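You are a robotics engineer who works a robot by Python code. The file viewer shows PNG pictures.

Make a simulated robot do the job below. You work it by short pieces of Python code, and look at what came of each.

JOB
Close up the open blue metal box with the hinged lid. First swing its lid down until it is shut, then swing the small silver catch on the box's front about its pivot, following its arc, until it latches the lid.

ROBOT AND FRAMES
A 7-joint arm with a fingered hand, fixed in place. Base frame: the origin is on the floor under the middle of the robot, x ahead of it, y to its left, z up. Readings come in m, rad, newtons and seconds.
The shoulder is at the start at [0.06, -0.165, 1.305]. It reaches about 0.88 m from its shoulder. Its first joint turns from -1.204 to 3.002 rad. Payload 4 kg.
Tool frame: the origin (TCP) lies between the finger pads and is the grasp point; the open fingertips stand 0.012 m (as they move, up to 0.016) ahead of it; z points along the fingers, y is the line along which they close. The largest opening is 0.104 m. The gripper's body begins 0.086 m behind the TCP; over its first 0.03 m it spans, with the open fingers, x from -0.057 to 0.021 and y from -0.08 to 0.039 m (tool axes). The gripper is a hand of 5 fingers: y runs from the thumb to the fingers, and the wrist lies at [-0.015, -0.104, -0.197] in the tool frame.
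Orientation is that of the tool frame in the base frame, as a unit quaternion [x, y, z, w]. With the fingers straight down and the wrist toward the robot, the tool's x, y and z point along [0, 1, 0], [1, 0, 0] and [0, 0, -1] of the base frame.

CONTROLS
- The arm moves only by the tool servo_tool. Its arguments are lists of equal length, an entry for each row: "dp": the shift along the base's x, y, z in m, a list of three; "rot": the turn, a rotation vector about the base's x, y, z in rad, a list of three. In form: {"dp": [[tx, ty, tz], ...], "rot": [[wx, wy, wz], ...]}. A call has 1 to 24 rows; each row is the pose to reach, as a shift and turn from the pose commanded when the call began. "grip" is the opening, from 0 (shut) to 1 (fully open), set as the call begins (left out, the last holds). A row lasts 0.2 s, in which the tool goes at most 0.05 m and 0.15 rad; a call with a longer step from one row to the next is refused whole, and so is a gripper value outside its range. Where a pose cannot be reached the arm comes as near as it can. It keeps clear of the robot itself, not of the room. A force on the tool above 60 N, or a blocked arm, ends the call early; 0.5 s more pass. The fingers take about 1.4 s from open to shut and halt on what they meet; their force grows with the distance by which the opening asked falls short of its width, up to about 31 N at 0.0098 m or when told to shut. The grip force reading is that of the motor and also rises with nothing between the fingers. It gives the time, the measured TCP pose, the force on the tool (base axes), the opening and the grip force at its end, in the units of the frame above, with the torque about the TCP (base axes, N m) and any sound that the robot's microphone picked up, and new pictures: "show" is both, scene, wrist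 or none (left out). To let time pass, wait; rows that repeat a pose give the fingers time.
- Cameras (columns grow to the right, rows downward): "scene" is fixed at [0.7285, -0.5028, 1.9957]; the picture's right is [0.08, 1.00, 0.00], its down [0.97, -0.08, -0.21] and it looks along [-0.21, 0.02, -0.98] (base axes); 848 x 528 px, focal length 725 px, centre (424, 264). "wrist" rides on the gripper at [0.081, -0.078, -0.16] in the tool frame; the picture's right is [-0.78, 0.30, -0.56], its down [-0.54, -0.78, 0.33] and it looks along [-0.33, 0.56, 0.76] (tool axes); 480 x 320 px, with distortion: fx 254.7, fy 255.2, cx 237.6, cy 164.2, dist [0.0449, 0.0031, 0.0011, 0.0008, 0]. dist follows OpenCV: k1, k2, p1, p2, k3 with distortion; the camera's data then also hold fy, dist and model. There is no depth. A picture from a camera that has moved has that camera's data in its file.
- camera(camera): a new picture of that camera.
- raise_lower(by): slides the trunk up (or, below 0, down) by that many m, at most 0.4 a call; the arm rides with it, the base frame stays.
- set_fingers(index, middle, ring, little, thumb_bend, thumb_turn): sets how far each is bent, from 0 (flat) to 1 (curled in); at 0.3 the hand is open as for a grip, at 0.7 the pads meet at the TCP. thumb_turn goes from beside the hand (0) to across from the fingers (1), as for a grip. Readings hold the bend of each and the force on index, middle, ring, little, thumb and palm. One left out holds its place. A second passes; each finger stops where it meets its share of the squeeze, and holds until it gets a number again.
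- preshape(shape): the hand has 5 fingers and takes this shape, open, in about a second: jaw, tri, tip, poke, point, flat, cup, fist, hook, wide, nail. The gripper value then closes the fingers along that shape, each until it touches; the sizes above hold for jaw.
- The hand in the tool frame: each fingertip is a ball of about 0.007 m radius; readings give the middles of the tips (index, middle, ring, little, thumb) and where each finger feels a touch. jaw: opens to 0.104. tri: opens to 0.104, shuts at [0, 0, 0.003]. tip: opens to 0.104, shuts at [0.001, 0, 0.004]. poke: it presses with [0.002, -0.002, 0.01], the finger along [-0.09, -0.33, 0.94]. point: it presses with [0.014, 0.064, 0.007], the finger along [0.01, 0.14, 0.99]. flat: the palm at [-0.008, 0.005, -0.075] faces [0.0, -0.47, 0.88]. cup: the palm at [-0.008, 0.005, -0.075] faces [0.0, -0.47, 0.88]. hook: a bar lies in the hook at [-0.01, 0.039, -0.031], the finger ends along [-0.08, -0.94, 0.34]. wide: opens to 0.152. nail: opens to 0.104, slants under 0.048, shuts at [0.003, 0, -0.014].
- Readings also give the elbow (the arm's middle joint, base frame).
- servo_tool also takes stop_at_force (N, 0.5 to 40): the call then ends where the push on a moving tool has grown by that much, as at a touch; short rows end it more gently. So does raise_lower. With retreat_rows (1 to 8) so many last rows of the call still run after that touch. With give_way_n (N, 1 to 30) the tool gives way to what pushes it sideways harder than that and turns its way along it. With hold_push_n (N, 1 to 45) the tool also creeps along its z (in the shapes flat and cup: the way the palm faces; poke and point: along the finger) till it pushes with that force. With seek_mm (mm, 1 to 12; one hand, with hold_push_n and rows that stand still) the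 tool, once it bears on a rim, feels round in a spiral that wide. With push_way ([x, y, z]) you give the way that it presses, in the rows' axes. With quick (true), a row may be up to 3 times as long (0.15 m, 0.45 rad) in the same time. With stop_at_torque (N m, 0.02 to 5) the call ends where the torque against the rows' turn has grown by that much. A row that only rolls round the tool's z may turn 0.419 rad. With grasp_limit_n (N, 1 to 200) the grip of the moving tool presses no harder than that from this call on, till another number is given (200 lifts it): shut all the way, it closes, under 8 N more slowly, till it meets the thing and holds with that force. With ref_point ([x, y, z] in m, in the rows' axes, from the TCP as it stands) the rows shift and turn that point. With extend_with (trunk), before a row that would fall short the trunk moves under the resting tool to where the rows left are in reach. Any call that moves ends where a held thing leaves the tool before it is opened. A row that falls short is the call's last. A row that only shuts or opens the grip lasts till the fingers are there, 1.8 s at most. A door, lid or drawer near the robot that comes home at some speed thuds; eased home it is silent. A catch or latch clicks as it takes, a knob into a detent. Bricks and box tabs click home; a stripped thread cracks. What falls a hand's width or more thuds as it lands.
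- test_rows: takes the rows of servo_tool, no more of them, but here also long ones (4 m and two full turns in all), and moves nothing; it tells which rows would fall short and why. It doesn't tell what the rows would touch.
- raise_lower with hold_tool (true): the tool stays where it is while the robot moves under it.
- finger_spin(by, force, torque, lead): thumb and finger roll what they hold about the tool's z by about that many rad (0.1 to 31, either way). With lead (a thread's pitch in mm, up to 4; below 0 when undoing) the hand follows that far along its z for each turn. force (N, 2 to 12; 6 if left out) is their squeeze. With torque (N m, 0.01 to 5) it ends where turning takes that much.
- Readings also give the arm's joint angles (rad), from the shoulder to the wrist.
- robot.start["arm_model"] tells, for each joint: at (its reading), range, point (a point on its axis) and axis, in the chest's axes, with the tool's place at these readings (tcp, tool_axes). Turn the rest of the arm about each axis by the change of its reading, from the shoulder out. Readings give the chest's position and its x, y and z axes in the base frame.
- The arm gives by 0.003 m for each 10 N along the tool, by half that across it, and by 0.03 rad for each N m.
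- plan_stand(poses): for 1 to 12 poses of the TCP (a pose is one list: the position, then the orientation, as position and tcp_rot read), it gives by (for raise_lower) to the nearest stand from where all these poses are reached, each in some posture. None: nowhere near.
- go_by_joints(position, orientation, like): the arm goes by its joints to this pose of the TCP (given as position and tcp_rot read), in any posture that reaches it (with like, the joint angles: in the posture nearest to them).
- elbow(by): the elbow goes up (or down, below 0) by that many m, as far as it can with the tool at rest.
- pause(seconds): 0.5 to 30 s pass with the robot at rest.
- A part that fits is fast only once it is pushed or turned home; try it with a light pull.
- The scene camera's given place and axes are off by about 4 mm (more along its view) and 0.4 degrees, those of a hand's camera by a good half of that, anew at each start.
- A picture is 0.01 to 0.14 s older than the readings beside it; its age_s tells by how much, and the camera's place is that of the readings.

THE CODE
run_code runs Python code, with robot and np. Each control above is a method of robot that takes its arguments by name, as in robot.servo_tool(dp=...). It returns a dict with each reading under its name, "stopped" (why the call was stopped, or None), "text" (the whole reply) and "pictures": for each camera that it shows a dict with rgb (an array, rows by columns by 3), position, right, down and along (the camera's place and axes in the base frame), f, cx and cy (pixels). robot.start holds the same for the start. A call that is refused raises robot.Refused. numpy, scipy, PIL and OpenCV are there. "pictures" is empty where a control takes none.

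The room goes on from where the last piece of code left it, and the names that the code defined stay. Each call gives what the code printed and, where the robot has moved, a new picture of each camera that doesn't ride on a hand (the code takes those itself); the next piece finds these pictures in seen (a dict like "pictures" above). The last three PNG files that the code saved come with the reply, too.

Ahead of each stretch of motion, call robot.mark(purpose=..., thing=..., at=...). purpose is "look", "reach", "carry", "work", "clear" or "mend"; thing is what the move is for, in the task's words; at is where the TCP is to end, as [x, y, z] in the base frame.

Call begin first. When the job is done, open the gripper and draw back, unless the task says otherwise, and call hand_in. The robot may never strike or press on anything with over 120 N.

Request:
begin()

```text
The code runs in /workdir/runs/start0.
t: 0.0
position: [0.2214, -0.3119, 1.3326]
tcp_rot: [0.707, 0.707, 0.001, 0.0]
ft_force: [-0.4, 0.0, -0.7]
torque: [0.02, -0.03, -0.02]
opening: 0.1034
finger_force: 0.0
shape: jaw
bend: [0.3, 0.3, 0.3, 0.3, 0.3, 0.97]
finger forces: [0.1, 0.0, 0.0, 0.0, 0.0, 0.0]
fingertips: [[0.0066, 0.0583, 0.0033], [-0.011, 0.0584, 0.004], [-0.0275, 0.0593, -0.0002], [-0.0435, 0.0569, -0.0197], [0.0003, -0.0597, 0.0015]]
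joint angles: [1.478, 2.075, -0.438, 2.388, 2.128, -1.62, 0.52]
elbow: [-0.095, -0.4652, 1.3389]
trunk travel left (down, up): [-0.8, 0.11]
chest position: [-0.0012, -0.0051, 1.3051]
chest axes: [[1.0, 0.0, 0.0003], [0.0, 1.0, 0.0036], [-0.0003, -0.0036, 1.0]]
at 0 s; pictures: scene
```

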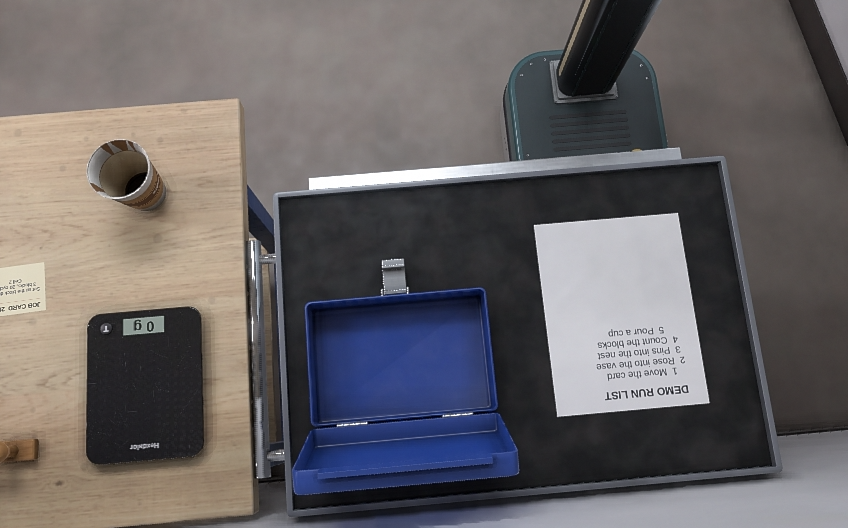

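```python
import numpy as np, cv2
from PIL import Image
np.set_printoptions(precision=4, suppress=True)
print(robot.start.keys())
print(robot.start['arm_model'])
s=robot.camera(camera='scene'); w=robot.camera(camera='wrist')
S0=s['pictures']['scene']; W0=w['pictures']['wrist']
print({k:v for k,v in S0.items() if k!='rgb'})
print({k:v for k,v in W0.items() if k!='rgb'})
def crop(p,box,sc,name):
    im=Image.fromarray(p['rgb']).crop(box); im=im.resize((im.width*sc,im.height*sc),Image.LANCZOS); im.save(name)
crop(S0,(270,240,550,520),4,'a.png')
crop(W0,(0,0,480,320),2,'b.png')
crop(S0,(360,245,430,315),12,'c.png')
```

```text
dict_keys(['stopped', 'text', 't', 'position', 'tcp_rot', 'ft_force', 'torque', 'opening', 'finger_force', 'shape', 'bend', 'finger forces', 'fingertips', 'joint angles', 'elbow', 'trunk travel left (down, up)', 'chest position', 'chest axes', 'pictures', 'arm_model'])
{'at': [1.47794, 2.07537, -0.43825, 2.38848, 2.12686, -1.62001, 0.52081], 'range': [[-1.15192, 2.96706], [-0.40143, 2.56563], [-2.56563, 2.56563], [0.03491, 2.51327], [-2.86234, 2.86234], [-2.00713, 2.00713], [-3.00197, 3.00197]], 'point': [[0.0604, -0.0903, 0.0002], [0.0604, -0.1603, 0.0005], [0.0113, -0.2496, 0.0054], [-0.0942, -0.4619, 0.0342], [-0.0264, -0.4256, 0.1047], [0.1176, -0.3167, 0.2262], [0.1507, -0.317, 0.1823]], 'axis': [[0.0, -1.0, 0.0036], [-0.0931, -0.0036, -0.9957], [-0.4814, -0.8752, 0.0481], [-0.7497, 0.4396, 0.4947], [0.6618, 0.5003, 0.5583], [0.3975, -0.8656, 0.3045], [0.6023, -0.0042, -0.7982]], 'slides': [False, False, False, False, False, False, False], 'tcp': [0.2222, -0.3028, 0.0289], 'tool_axes': [[-0.0003, 1.0, -0.0055], [1.0, 0.0003, 0.0006], [0.0006, -0.0055, -1.0]]}
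{'position': array([ 0.7285, -0.5028,  1.9957]), 'right': array([0.0849, 0.9964, 0.    ]), 'down': array([ 0.9746, -0.083 , -0.2078]), 'along': array([-0.207 ,  0.0176, -0.9782]), 'f': 725.3, 'cx': 424.0, 'cy': 264.0, 'age_s': 0.024}
{'position': array([ 0.1429, -0.2337,  1.4918]), 'right': array([ 0.2942, -0.7771,  0.5563]), 'down': array([-0.7766, -0.5337, -0.3348]), 'along': array([ 0.5571, -0.3335, -0.7605]), 'f': 254.7, 'cx': 237.6, 'cy': 164.2, 'fy': 255.2, 'dist': array([0.0449, 0.0031, 0.0011, 0.0008, 0.    ]), 'model': 'radial', 'age_s': 0.03}
at 0 s; pictures: a.png, b.png, c.png
```

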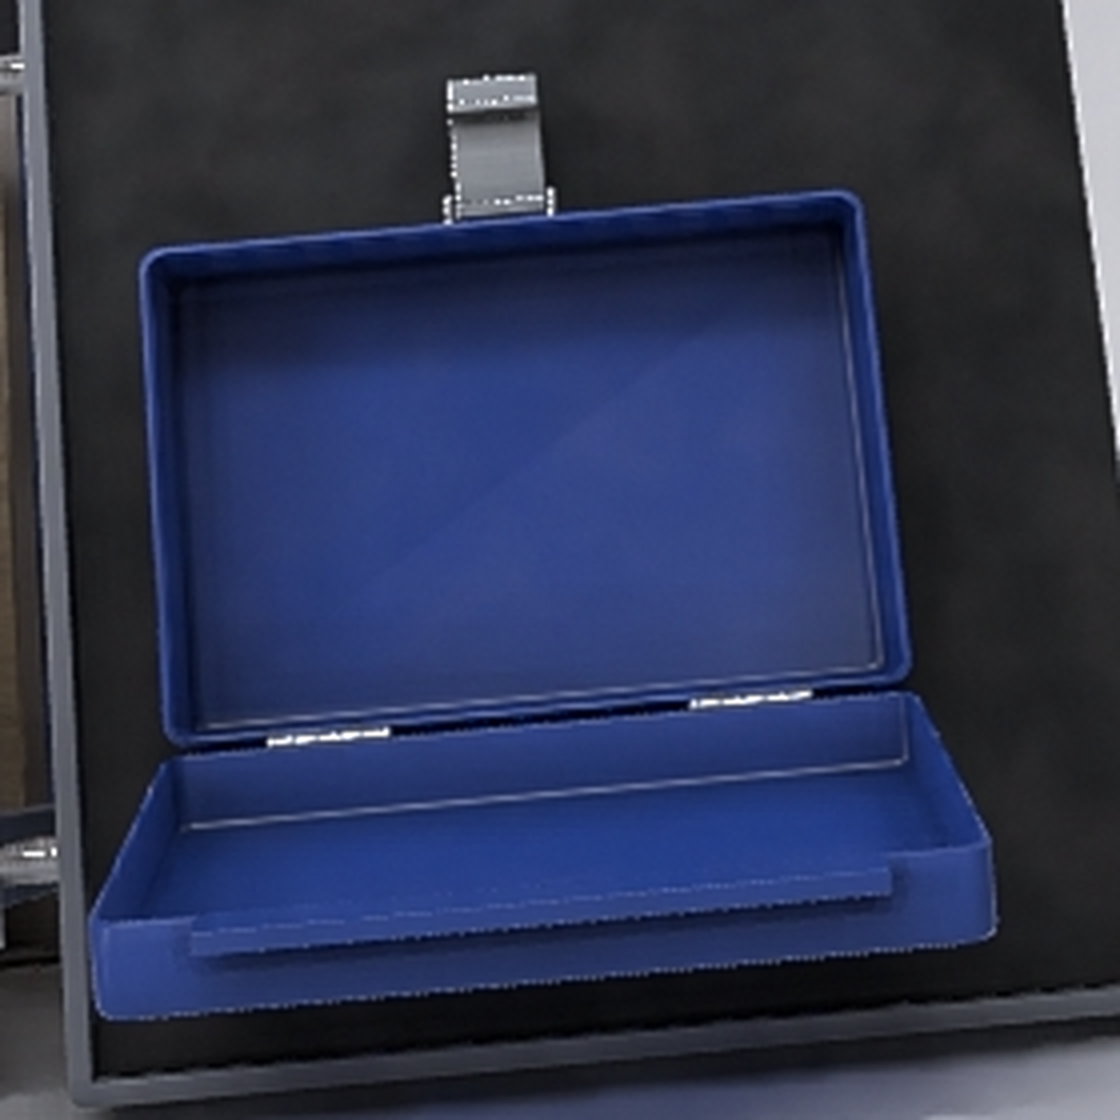

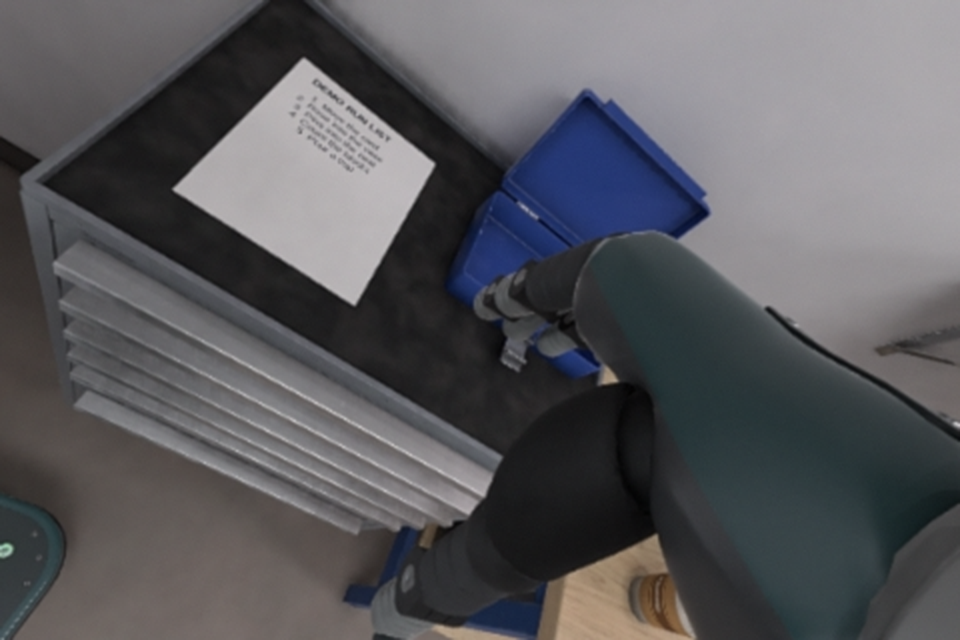

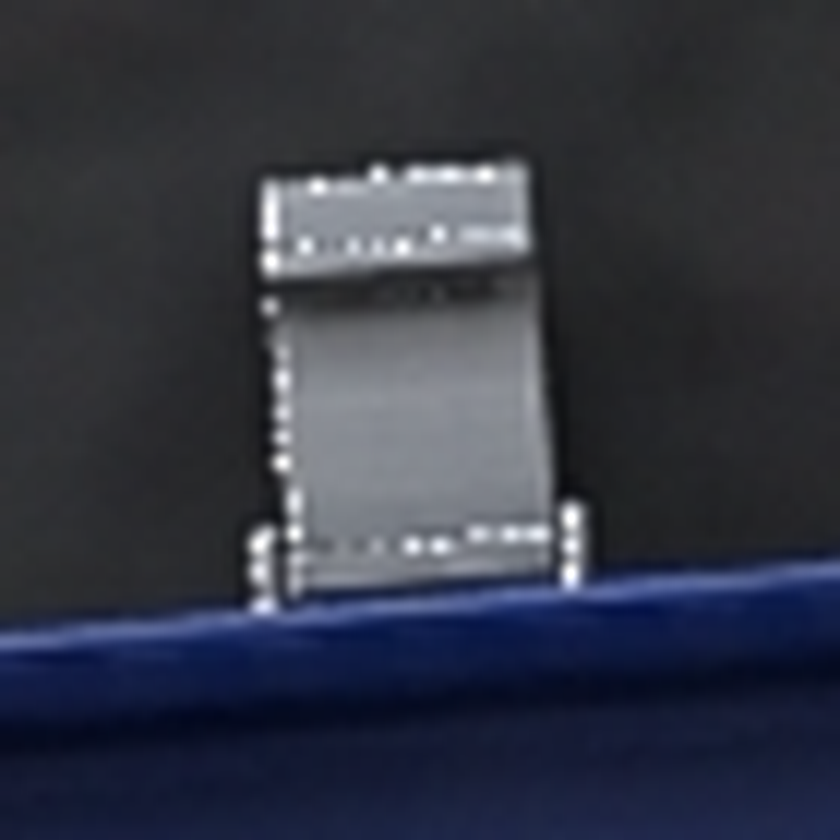

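```python
crop(W0,(210,30,370,200),7,'a.png')
crop(W0,(0,0,260,200),4,'b.png')
crop(S0,(500,130,800,500),3,'c.png')
```

```text
at 0 s; pictures: a.png, b.png, c.png
```

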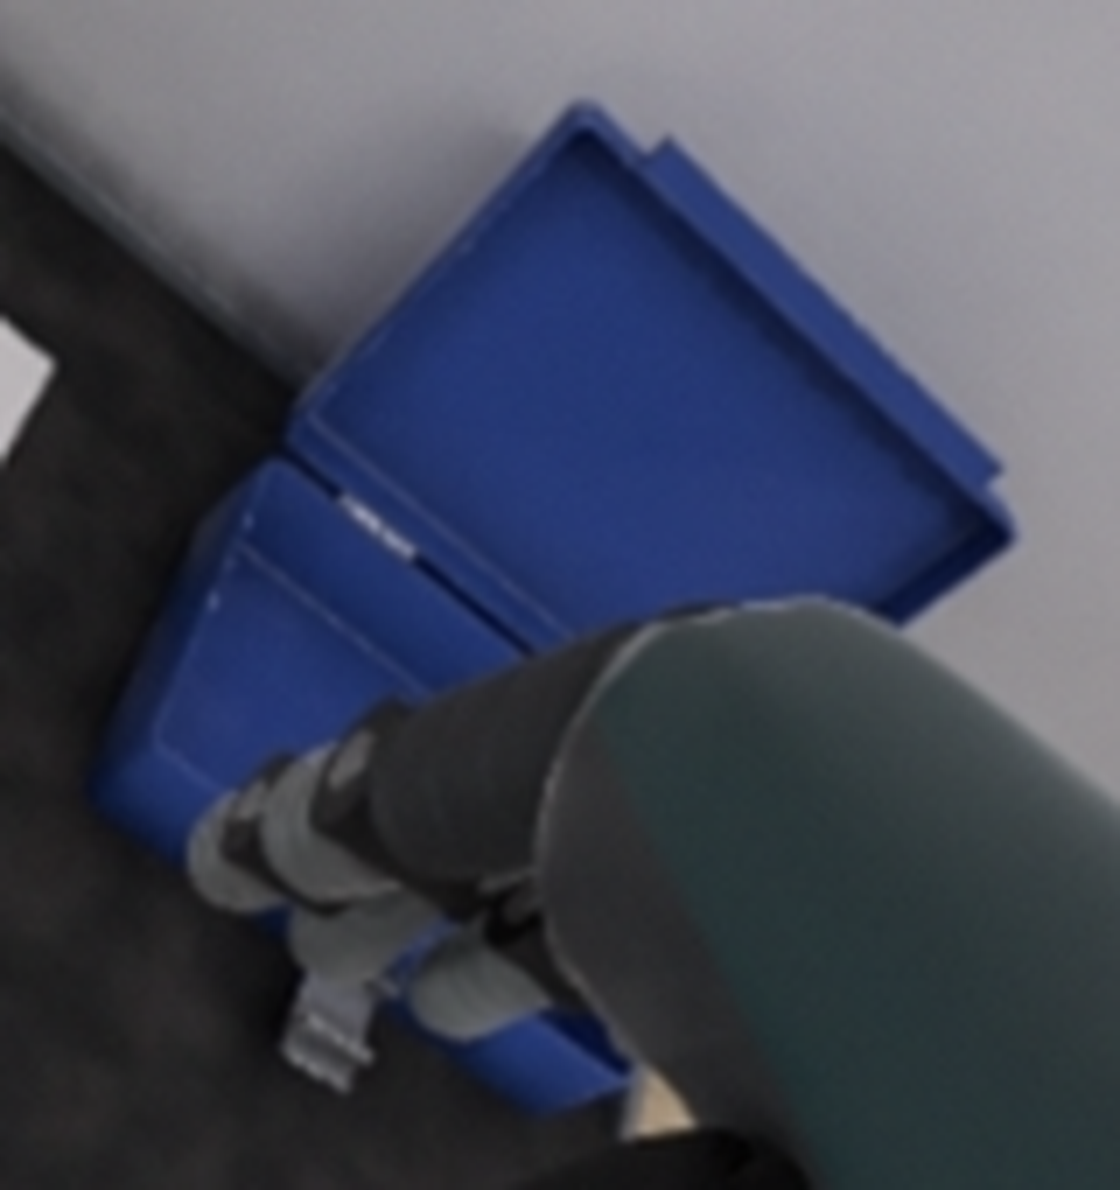

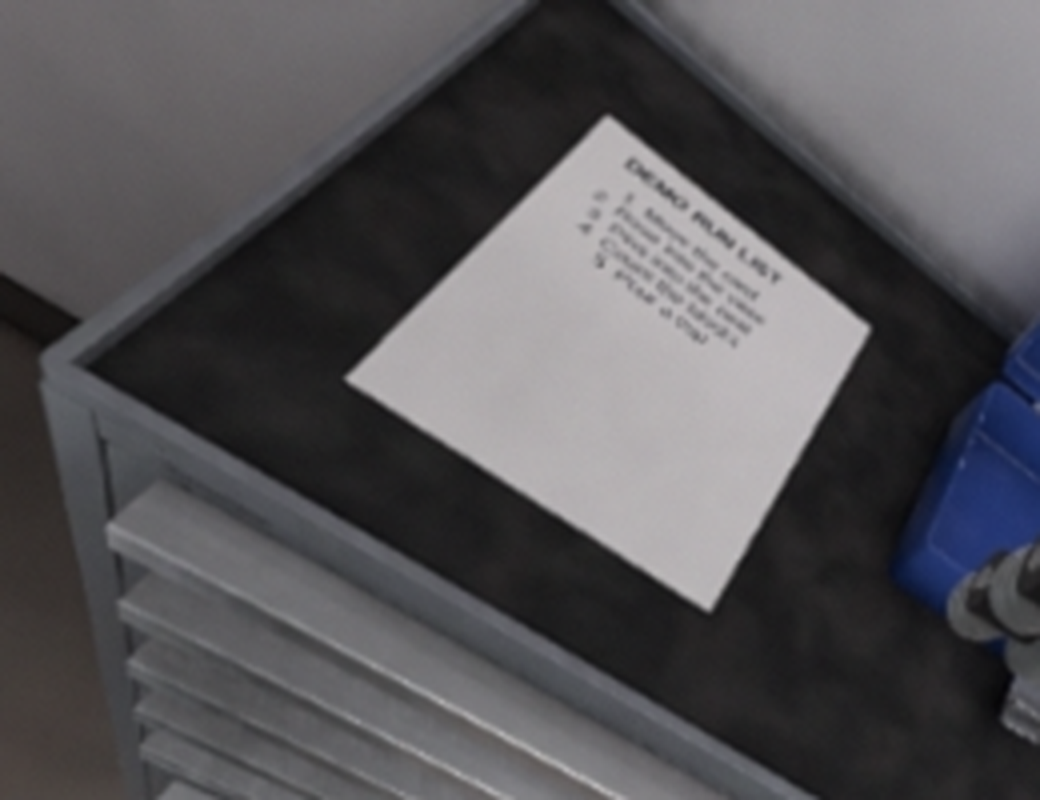

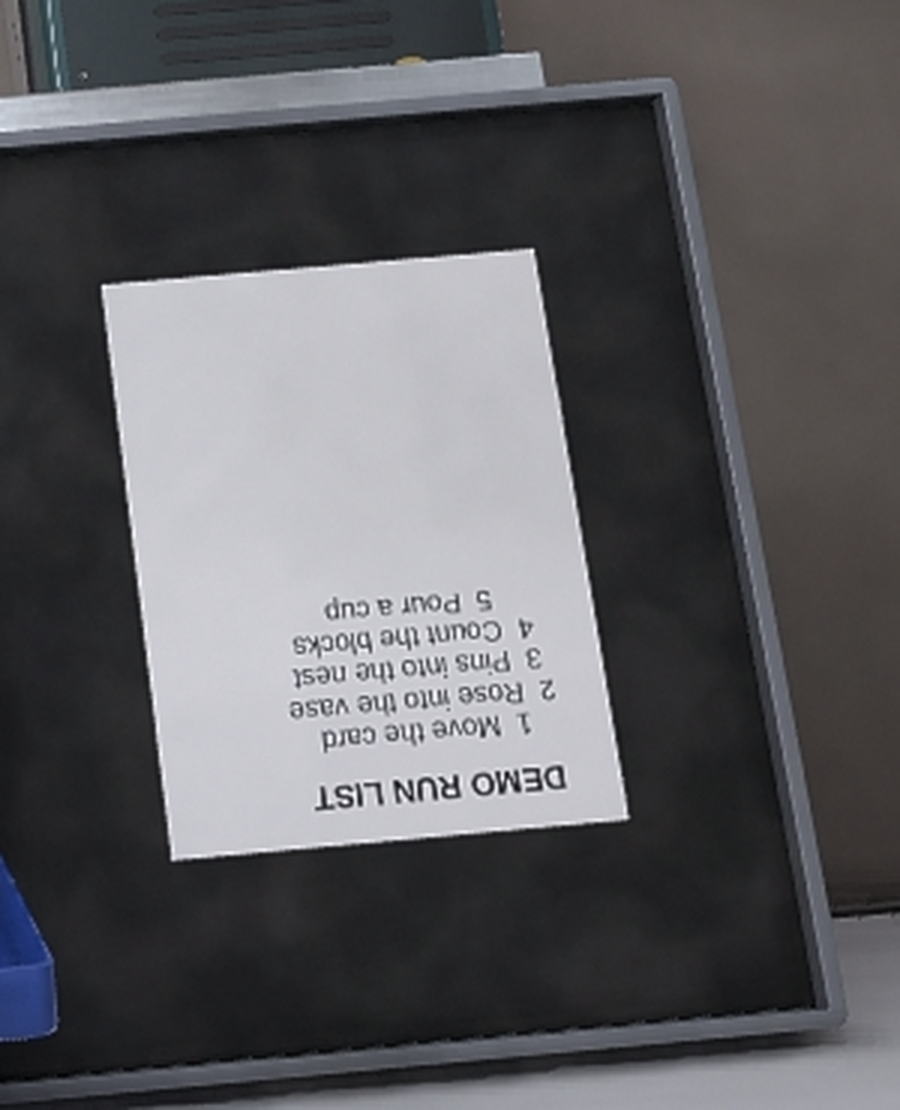

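```python
def ray(p,uv):
    u,v=uv
    x=(u-p['cx'])/p['f']; y=(v-p['cy'])/p.get('fy',p['f'])
    if 'dist' in p:
        K=np.array([[p['f'],0,p['cx']],[0,p['fy'],p['cy']],[0,0,1]])
        x,y=cv2.undistortPoints(np.array([[[u,v]]],float),K,np.array(p['dist'],float))[0,0]
    d=x*np.array(p['right'])+y*np.array(p['down'])+np.array(p['along'])
    return np.array(p['position']),d/np.linalg.norm(d)
def proj(p,X):
    X=np.atleast_2d(X)-p['position']
    c=np.stack([X@p['right'],X@p['down'],X@p['along']],1)
    x=c[:,0]/c[:,2]; y=c[:,1]/c[:,2]
    if 'dist' in p:
        k1,k2,p1,p2,k3=p['dist']; r2=x*x+y*y; f=1+k1*r2+k2*r2**2+k3*r2**3
        x,y=x*f+2*p1*x*y+p2*(r2+2*x*x), y*f+p1*(r2+2*y*y)+2*p2*x*y
    return np.stack([x*p['f']+p['cx'],y*p.get('fy',p['f'])+p['cy']],1)
def tri(*obs):
    A=np.zeros((3,3));b=np.zeros(3);R=[]
    for p,uv in obs:
        o,d=ray(p,uv);M=np.eye(3)-np.outer(d,d);A+=M;b+=M@o;R.append((o,M))
    X=np.linalg.solve(A,b)
    return X,[round(float(np.linalg.norm(M@(X-o))),4) for o,M in R]
def onz(p,uv,z):
    o,d=ray(p,uv);return o+d*(z-o[2])/d[2]
def c2(box,sc): return lambda u,v:(box[0]+u/sc,box[1]+v/sc)
sa=c2((270,240),4); sc_=c2((500,130),3); wa=c2((210,30),7); wb=c2((0,0),4); scc=c2((360,245),12)
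pairs={'paper nr':(sc_(102,285),wb(711,612)),'paper nl':(sc_(535,249),wb(345,379)),'paper fl':(sc_(629,819),wb(608,114)),'paper fr':(sc_(171,861),wb(872,327)),
'cart nl':(sc_(657,96),wb(80,362)),
'lid lip L top':(sa(890,868),wa(668,138)),'lid lip R':(sa(192,932),wa(1003,468)),
'lid cornerL':(sa(985,843),wa(585,108)),'lid cornerR':(sa(95,918),wa(1012,535)),
'hinge L l':(sa(811,693),wa(340,500)),'hinge L r':(sa(692,704),wa(415,556)),
'box back L':(sa(905,675),wa(275,460)),
'floor back L':(sa(880,665),wa(238,545)),
'catch tipL':(scc(525,165),wa(283,1050)),'catch tipR':(scc(268,182),wa(348,1092)),
'catch hookR':(scc(270,270),wa(372,1058)),
}
for k,(a,b) in pairs.items(): print(k,*tri((S0,a),(W0,b)))
```

```text
paper nr [ 0.4633 -0.3142  0.9528] [0.002, 0.002]
paper nl [ 0.4627 -0.0951  0.9528] [0.0039, 0.0039]
paper fl [ 0.7424 -0.0966  0.9577] [0.004, 0.004]
paper fr [ 0.7436 -0.3146  0.9581] [0.0027, 0.0027]
cart nl [ 0.3912 -0.024   0.9627] [0.0052, 0.0052]
lid lip L top [ 0.7763 -0.4308  1.19  ] [0.0022, 0.0022]
lid lip R [ 0.7764 -0.6201  1.1907] [0.0006, 0.0006]
lid cornerL [ 0.7729 -0.4022  1.1783] [0.0033, 0.0033]
lid cornerR [ 0.7718 -0.6475  1.1765] [0.0015, 0.0015]
hinge L l [ 0.7282 -0.4368  1.0116] [0.0011, 0.0011]
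hinge L r [ 0.7281 -0.4772  1.0143] [0.0004, 0.0004]
box back L [ 0.7251 -0.4043  1.0085] [0.0015, 0.0015]
floor back L [ 0.7188 -0.4137  0.9668] [0.004, 0.004]
catch tipL [ 0.5024 -0.5125  0.9746] [0.0004, 0.0004]
catch tipR [ 0.502  -0.5439  0.9767] [0.0002, 0.0002]
catch hookR [ 0.5149 -0.544   0.9865] [0.0002, 0.0002]
at 0 s; pictures: none, as the robot has not moved
```

```python
from scipy.optimize import least_squares
from scipy.spatial.transform import Rotation as Rot
def adj(p,d):
    q=dict(p);R=Rot.from_rotvec(d[3:6]).as_matrix()
    q['position']=np.array(p['position'])+d[:3]
    for k in('right','down','along'): q[k]=R@np.array(p[k])
    return q
keys=list(pairs)
X0=np.array([tri((S0,pairs[k][0]),(W0,pairs[k][1]))[0] for k in keys])
def res(v):
    S=adj(S0,v[:6]);W=adj(W0,v[6:12]);X=v[12:].reshape(-1,3)
    r=[v[:3]/0.004,v[3:6]/0.005,v[6:9]/0.002,v[9:12]/0.004]
    for i,k in enumerate(keys):
        sg=0.5 if 'paper' in k else 1.2
        r+= [(proj(S,X[i])[0]+.5-pairs[k][0])/sg,(proj(W,X[i])[0]+.5-pairs[k][1])/sg]
    r.append((X[:4,2]-X[:4,2].mean())/0.0005)
    return np.concatenate(r)
for off in (0,):
    o=least_squares(res,np.r_[np.zeros(12),X0.ravel()]);print(o.cost,o.x[:12])
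    X=o.x[12:].reshape(-1,3)
    for k,x in zip(keys,X):print(k,x)
dS=o.x[:6];S=adj(S0,dS);W=adj(W0,o.x[6:12])
h=lambda uv:(uv[0]-.5,uv[1]-.5)
for n,uv in dict(FL=sa(860,190),FR=sa(138,250),BL=sa(912,680),BR=sa(168,750)).items(): print(n,onz(S,h(uv),1.012))
for uv in [(820,432),(790,435)]:print('wall floor',onz(S,uv,0),onz(S,uv,0.08))
for uv in [(783,470),(288,517),(275,193),(726,157)]:print('cart',onz(S,uv,0.97))
for n,uv in dict(topL=sa(995,935),topR=sa(100,1020),lipL=sa(890,895),lipR=sa(192,955)).items(): print(n,onz(S,h(uv),1.17),onz(S,h(uv),1.187))
for n,uv in dict(pivL=scc(572,545),pivR=scc(260,565)).items(): print(n,onz(S,h(uv),0.98),onz(S,h(uv),0.99))
```

```text
7.083042652991939 [-0.0017  0.0028  0.0034  0.0043  0.0048 -0.0007  0.0004 -0.0007 -0.0009
 -0.0006  0.0005 -0.0008]
paper nr [ 0.4569 -0.3103  0.965 ]
paper nl [ 0.4567 -0.0946  0.965 ]
paper fl [ 0.7348 -0.0949  0.9651]
paper fr [ 0.7356 -0.3108  0.9651]
cart nl [ 0.3862 -0.0248  0.9754]
lid lip L top [ 0.7696 -0.4269  1.1926]
lid lip R [ 0.77   -0.6149  1.1928]
lid cornerL [ 0.7659 -0.3989  1.1813]
lid cornerR [ 0.765  -0.6427  1.1788]
hinge L l [ 0.7207 -0.4315  1.0176]
hinge L r [ 0.7208 -0.4713  1.0201]
box back L [ 0.7175 -0.3995  1.0147]
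floor back L [ 0.7124 -0.4054  0.9736]
catch tipL [ 0.4959 -0.506   0.9839]
catch tipR [ 0.4957 -0.5369  0.9857]
catch hookR [ 0.5085 -0.5371  0.9951]
FL [ 0.5525 -0.3971  1.012 ]
FR [ 0.5523 -0.6469  1.012 ]
BL [ 0.7194 -0.397   1.012 ]
BR [ 0.7209 -0.6455  1.012 ]
wall floor [0.8451 0.5672 0.    ] [0.8403 0.5245 0.08  ]
wall floor [ 0.8459  0.4851 -0.    ] [0.8411 0.4457 0.08  ]
cart [ 0.8334 -0.0114  0.97  ]
cart [ 0.8363 -0.6894  0.97  ]
cart [ 0.3779 -0.6877  0.97  ]
cart [ 0.3784 -0.0105  0.97  ]
topL [ 0.791  -0.3981  1.17  ] [ 0.7897 -0.4001  1.187 ]
topR [ 0.7922 -0.6445  1.17  ] [ 0.7909 -0.6415  1.187 ]
lipL [ 0.7779 -0.4257  1.17  ] [ 0.7769 -0.4273  1.187 ]
lipR [ 0.7773 -0.6185  1.17  ] [ 0.7763 -0.6161  1.187 ]
pivL [ 0.5417 -0.5042  0.98  ] [ 0.5436 -0.5042  0.99  ]
pivR [ 0.541  -0.5413  0.98  ] [ 0.5428 -0.5409  0.99  ]
at 0 s; pictures: none, as the robot has not moved
```

```python
R0=np.array([[0,1,0],[1,0,0],[0,0,-1]],float).T
def Rt(phi,yaw=0): return Rot.from_euler('z',yaw,degrees=True)*Rot.from_euler('y',-phi,degrees=True)*Rot.from_matrix(R0)
print(Rt(25).as_matrix())
cur={'p':np.array(robot.start['position']),'R':Rot.from_quat(robot.start['tcp_rot'])}
def rows(poses):
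    return dict(dp=[(p-cur['p']).tolist() for p,R in poses],rot=[(R*cur['R'].inv()).as_rotvec().tolist() for p,R in poses])
HX,HZ=0.721,1.018
def lidpt(th,r,h,y):
    t=np.radians(th);return np.array([HX-r*np.cos(t)+h*np.sin(t),y,HZ+r*np.sin(t)+h*np.cos(t)])
for y in(-0.46,-0.52):
  for phi in (10,15,20,25,30):
    R=Rt(phi);off=R.apply([0,0.033,0.006])
    ps=[(np.array([0.805,y,1.215])-off,R),(lidpt(105,0.15,0.042,y)-off,R),(lidpt(55,0.15,0.034,y)-Rt(35).apply([0,0.03,0.006]),Rt(35)),(lidpt(0,0.145,0.034,y)-Rt(50).apply([0,0.03,0.006]),Rt(50))]
    t=robot.test_rows(**rows(ps));print(y,phi,ps[0][0],ps[1][0],t['text'])
```

```text
[[ 0.      0.9063  0.4226]
 [ 1.      0.      0.    ]
 [ 0.      0.4226 -0.9063]]
-0.46 10 [ 0.7715 -0.46    1.2152] [ 0.7669 -0.46    1.1522] every row is in reach
fingertips at the last pose, as now bent (base frame): [[0.592, -0.453, 1.075], [0.594, -0.47, 1.075], [0.591, -0.487, 1.078], [0.575, -0.502, 1.089], [0.516, -0.459, 0.986]]
-0.46 15 [ 0.7716 -0.46    1.2123] [ 0.767  -0.46    1.1493] every row is in reach
fingertips at the last pose, as now bent (base frame): [[0.592, -0.453, 1.075], [0.594, -0.47, 1.075], [0.591, -0.487, 1.078], [0.575, -0.502, 1.089], [0.516, -0.459, 0.986]]
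-0.46 20 [ 0.7719 -0.46    1.2094] [ 0.7673 -0.46    1.1464] every row is in reach
fingertips at the last pose, as now bent (base frame): [[0.592, -0.453, 1.075], [0.594, -0.47, 1.075], [0.591, -0.487, 1.078], [0.575, -0.502, 1.089], [0.516, -0.459, 0.986]]
-0.46 25 [ 0.7726 -0.46    1.2065] [ 0.7679 -0.46    1.1435] every row is in reach
fingertips at the last pose, as now bent (base frame): [[0.592, -0.453, 1.075], [0.594, -0.47, 1.075], [0.591, -0.487, 1.078], [0.575, -0.502, 1.089], [0.516, -0.459, 0.986]]
-0.46 30 [ 0.7734 -0.46    1.2037] [ 0.7688 -0.46    1.1407] every row is in reach
fingertips at the last pose, as now bent (base frame): [[0.592, -0.453, 1.075], [0.594, -0.47, 1.075], [0.591, -0.487, 1.078], [0.575, -0.502, 1.089], [0.516, -0.459, 0.986]]
-0.52 10 [ 0.7715 -0.52    1.2152] [ 0.7669 -0.52    1.1522] would fall short: row 1, 2 (row 1: the arm is stretched; short by 0.031 m and 0.017 rad; another posture of the arm reaches the last pose; with extend_with the robot looks for a place from which the rows are in reach)
fingertips at the last pose, as now bent (base frame): [[0.592, -0.513, 1.075], [0.594, -0.53, 1.075], [0.591, -0.547, 1.078], [0.575, -0.562, 1.089], [0.516, -0.519, 0.986]]
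-0.52 15 [ 0.7716 -0.52    1.2123] [ 0.767  -0.52    1.1493] would fall short: row 1, 2 (row 1: the arm is stretched; short by 0.016 m and 0.0 rad; another posture of the arm reaches the last pose; with extend_with the robot looks for a place from which the rows are in reach)
fingertips at the last pose, as now bent (base frame): [[0.592, -0.513, 1.075], [0.594, -0.53, 1.075], [0.591, -0.547, 1.078], [0.575, -0.562, 1.089], [0.516, -0.519, 0.986]]
-0.52 20 [ 0.7719 -0.52    1.2094] [ 0.7673 -0.52    1.1464] every row is in reach
fingertips at the last pose, as now bent (base frame): [[0.592, -0.513, 1.075], [0.594, -0.53, 1.075], [0.591, -0.547, 1.078], [0.575, -0.562, 1.089], [0.516, -0.519, 0.986]]
-0.52 25 [ 0.7726 -0.52    1.2065] [ 0.7679 -0.52    1.1435] every row is in reach
fingertips at the last pose, as now bent (base frame): [[0.592, -0.513, 1.075], [0.594, -0.53, 1.075], [0.591, -0.547, 1.078], [0.575, -0.562, 1.089], [0.516, -0.519, 0.986]]
-0.52 30 [ 0.7734 -0.52    1.2037] [ 0.7688 -0.52    1.1407] every row is in reach
fingertips at the last pose, as now bent (base frame): [[0.592, -0.513, 1.075], [0.594, -0.53, 1.075], [0.591, -0.547, 1.078], [0.575, -0.562, 1.089], [0.516, -0.519, 0.986]]
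at 0 s; pictures: scene
```

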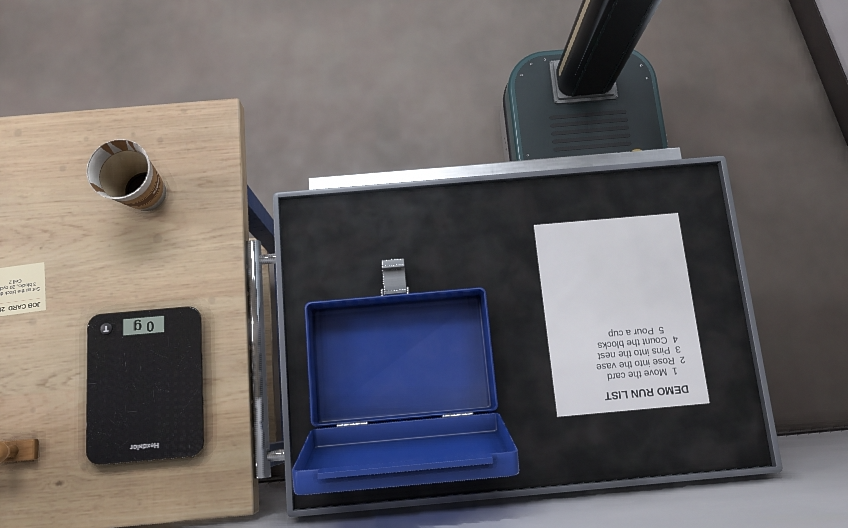

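```python
from scipy.spatial.transform import Slerp
def ease(n): 
    s=np.arange(1,n+1)/n; return 0.5*(s-np.sin(2*np.pi*s)/(2*np.pi))+0.5*(3*s*s-2*s**3)
def bez(P,t):
    P=[np.array(p,float) for p in P]
    while len(P)>1:P=[a+(b-a)*t for a,b in zip(P,P[1:])]
    return P[0]
def curve(P,R1,n,Ra=None):
    ts=np.linspace(0,1,400);pts=np.array([bez(P,t) for t in ts]);L=np.r_[0,np.cumsum(np.linalg.norm(np.diff(pts,axis=0),axis=1))]
    sl=Slerp([0,1],Rot.concatenate([Ra or cur['R'],R1]))
    # trapezoid speed profile
    v=np.minimum(1,np.minimum((np.arange(n)+.7)/3.,(n-np.arange(n)-.3)/4.));s=np.cumsum(v)/v.sum()
    return [(bez(P,np.interp(u*L[-1],L,ts)),sl(min(u,1))) for u in s]
def tips(r): return np.array(r['position'])+Rot.from_quat(r['tcp_rot']).apply(np.array(r['fingertips']))
def go(poses,**k):
    r=robot.servo_tool(**rows(poses),**k)
    if r['stopped'] is None and not k.get('give_way_n') and not k.get('hold_push_n'): cur['p'],cur['R']=poses[-1]
    else: cur['p'],cur['R']=np.array(r['position']),Rot.from_quat(r['tcp_rot'])
    print(r['text']);print('tips',tips(r));return r
Y=-0.47
R1=Rt(20);Ph=np.array([0.810,Y,1.217])-R1.apply([0,0.036,0.006])
ps=curve([cur['p'],[0.5,-0.40,1.33],[0.76,Y,1.29],Ph],R1,18)
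print(Ph,max(np.linalg.norm(a[0]-b[0]) for a,b in zip(ps,ps[1:])))
t=robot.test_rows(**rows(ps));print(t['text'])
if 'every row' in t['text']:
    robot.mark(purpose='reach',thing='lid of the blue metal box',at=Ph.tolist())
    r=go(ps,grip=0.56,show='both')
    W1=r['pictures']['wrist'];S1=r['pictures']['scene'];r1=r
    crop(W1,(0,0,480,320),3,'a.png');crop(S1,(270,200,620,528),3,'b.png')
```

```text
[ 0.7741 -0.47    1.2103] 0.04069810694320331
every row is in reach
fingertips at the last pose, as now bent (base frame): [[0.83, -0.463, 1.227], [0.831, -0.48, 1.227], [0.83, -0.497, 1.23], [0.822, -0.512, 1.248], [0.72, -0.469, 1.188]]
t: 4.9
position: [0.7725, -0.4686, 1.2117]
tcp_rot: [0.698, 0.695, 0.12, 0.123]
ft_force: [0.8, -0.4, 1.1]
torque: [0.01, -0.01, 0.01]
opening: 0.0577
finger_force: 0.0
shape: jaw
bend: [0.48, 0.48, 0.47, 0.47, 0.48, 1.0]
finger forces: [0.1, 0.0, 0.1, 0.0, 0.1, 0.0]
fingertips: [[0.0066, 0.0365, 0.0041], [-0.0113, 0.0361, 0.0042], [-0.0267, 0.0371, 0.0002], [-0.0421, 0.039, -0.0117], [-0.0001, -0.037, 0.0026]]
joint angles: [1.333, 0.754, -0.595, 0.74, 1.058, -0.967, -0.281]
elbow: [0.3118, -0.3914, 1.2625]
joints allow a turn about the tool's z of: [1.396, -0.175]
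trunk travel left (down, up): [-0.8, 0.11]
chest position: [0.0043, -0.0055, 1.3088]
chest axes: [[1.0, 0.0, -0.003], [0.0, 1.0, 0.0039], [0.003, -0.0039, 1.0]]
tips [[ 0.8083 -0.4621  1.2202]
 [ 0.8078 -0.48    1.22  ]
 [ 0.8073 -0.4954  1.2242]
 [ 0.805  -0.5108  1.2361]
 [ 0.7386 -0.4686  1.1967]]
at 5 s; pictures: scene, a.png, b.png
```

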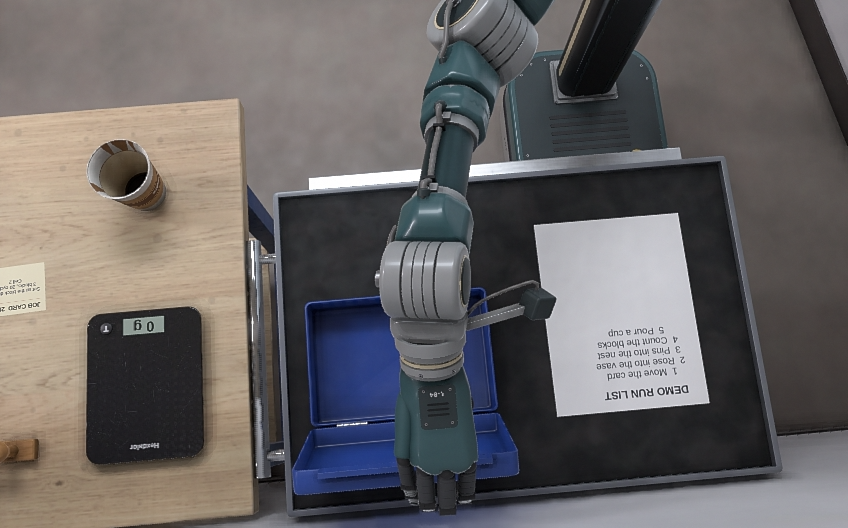

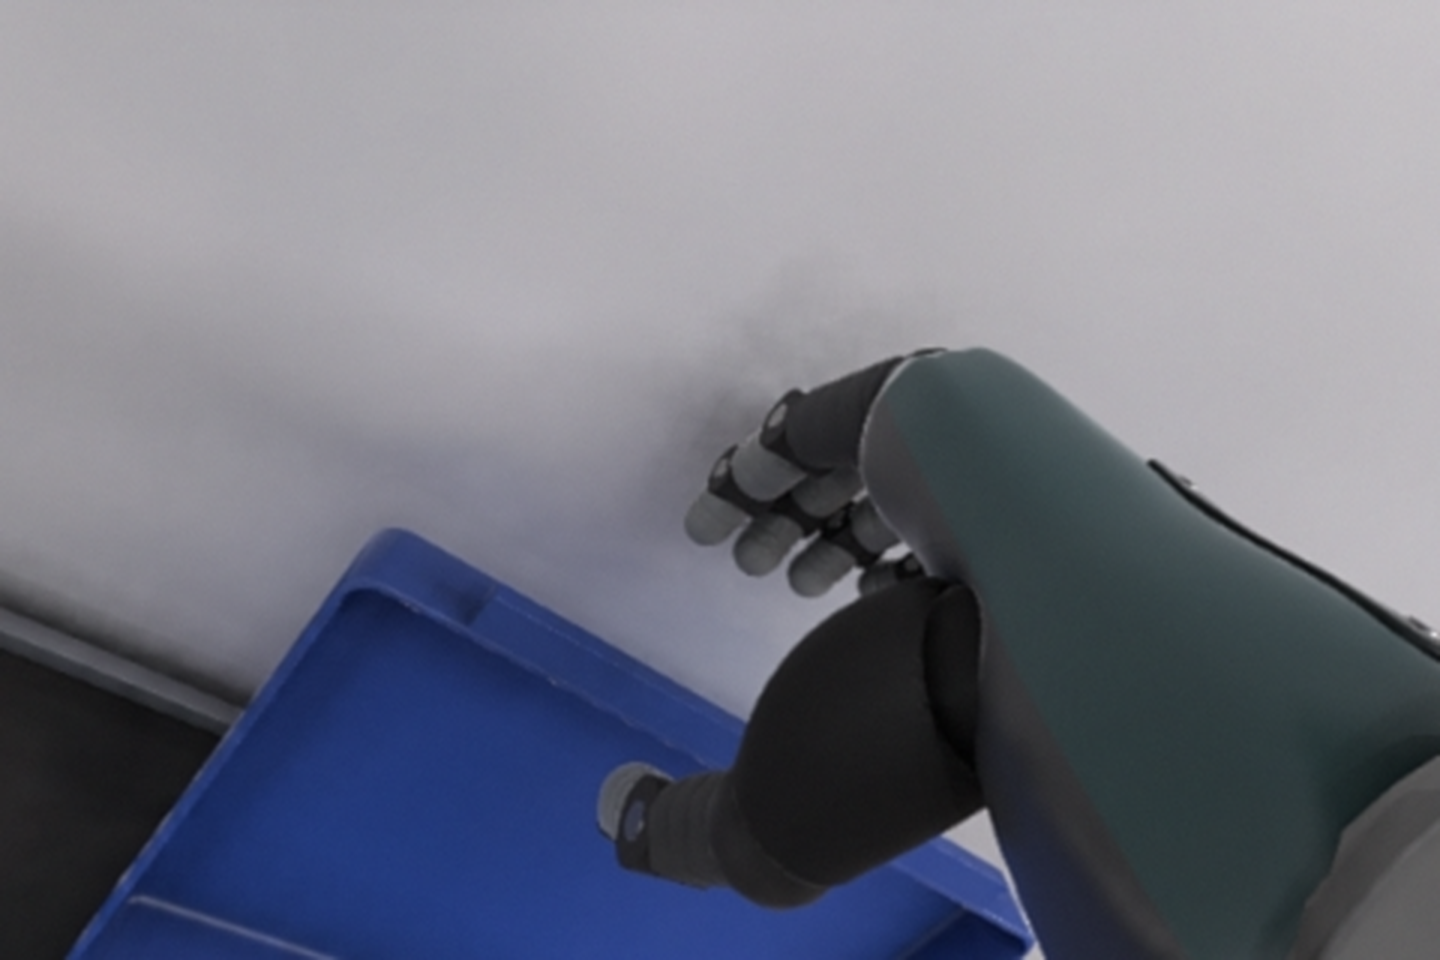

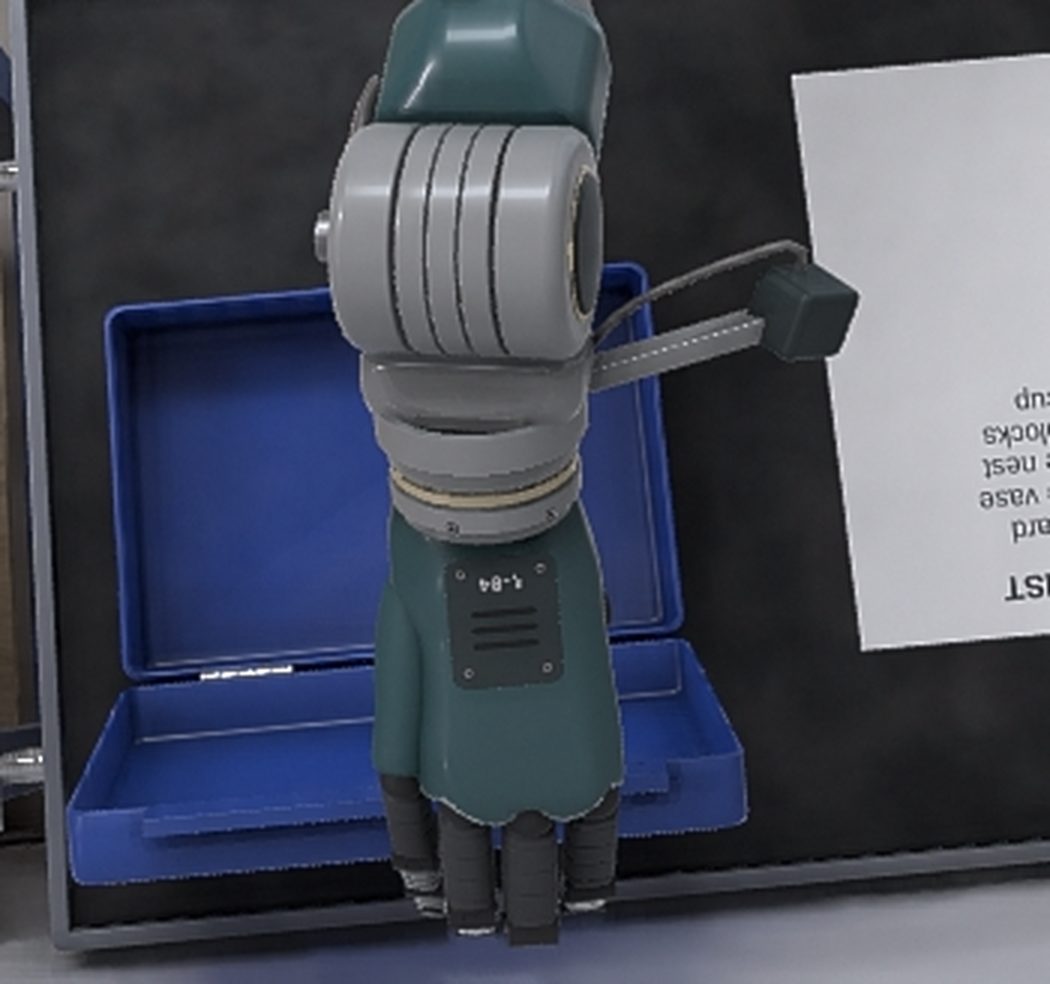

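```python
from PIL import ImageDraw
M=dict(hx=0.721,hz=1.018,L=0.168,T=0.027,lip=0.013,lt=0.007,yl=-0.399,yr=-0.644,ll=-0.427,lr=-0.615,z0=0.965)
def lidp(M,th,r,h,y):
    t=np.radians(th);return np.array([M['hx']-r*np.cos(t)+h*np.sin(t),y,M['hz']+r*np.sin(t)+h*np.cos(t)])
def boxedges(f,a,b,c):
    E=[]
    for i in a:
        for j in b:E.append((f(i,j,c[0]),f(i,j,c[1])))
    for i in a:
        for k in c:E.append((f(i,b[0],k),f(i,b[1],k)))
    for j in b:
        for k in c:E.append((f(a[0],j,k),f(a[1],j,k)))
    return E
def model(M,th):
    f=lambda r,h,y:lidp(M,th,r,h,y)
    E=boxedges(f,(0.002,M['L']),(0,M['T']),(M['yl'],M['yr']))+boxedges(f,(M['L'],M['L']+M['lip']),(0,M['lt']),(M['ll'],M['lr']))
    E+=boxedges(lambda x,y,z:np.array([x,y,z]),(M['hx']-M['L'],M['hx']-.002),(M['yl'],M['yr']),(M['z0'],M['hz']))
    return E
def overlay(p,E,box,sc,name,pts=()):
    im=Image.fromarray(p['rgb']).crop(box); im=im.resize((im.width*sc,im.height*sc),Image.LANCZOS);d=ImageDraw.Draw(im)
    T=lambda X:(proj(p,X)+.5-box[:2])*sc
    for a,b in E:
        q=T(np.linspace(a,b,12));d.line([tuple(x) for x in q],fill=(255,255,0),width=1)
    for x in pts:
        u,v=T(x)[0];d.ellipse((u-3,v-3,u+3,v+3),outline=(255,0,0))
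    im.save(name)
overlay(W1,model(M,105),(0,140,360,320),4,'a.png',tips(r1))
crop(W1,(90,160,210,260),10,'b.png')
overlay(S,model(M,105),(270,240,550,520),4,'c.png')
```

```text
at 5 s; pictures: a.png, b.png, c.png
```

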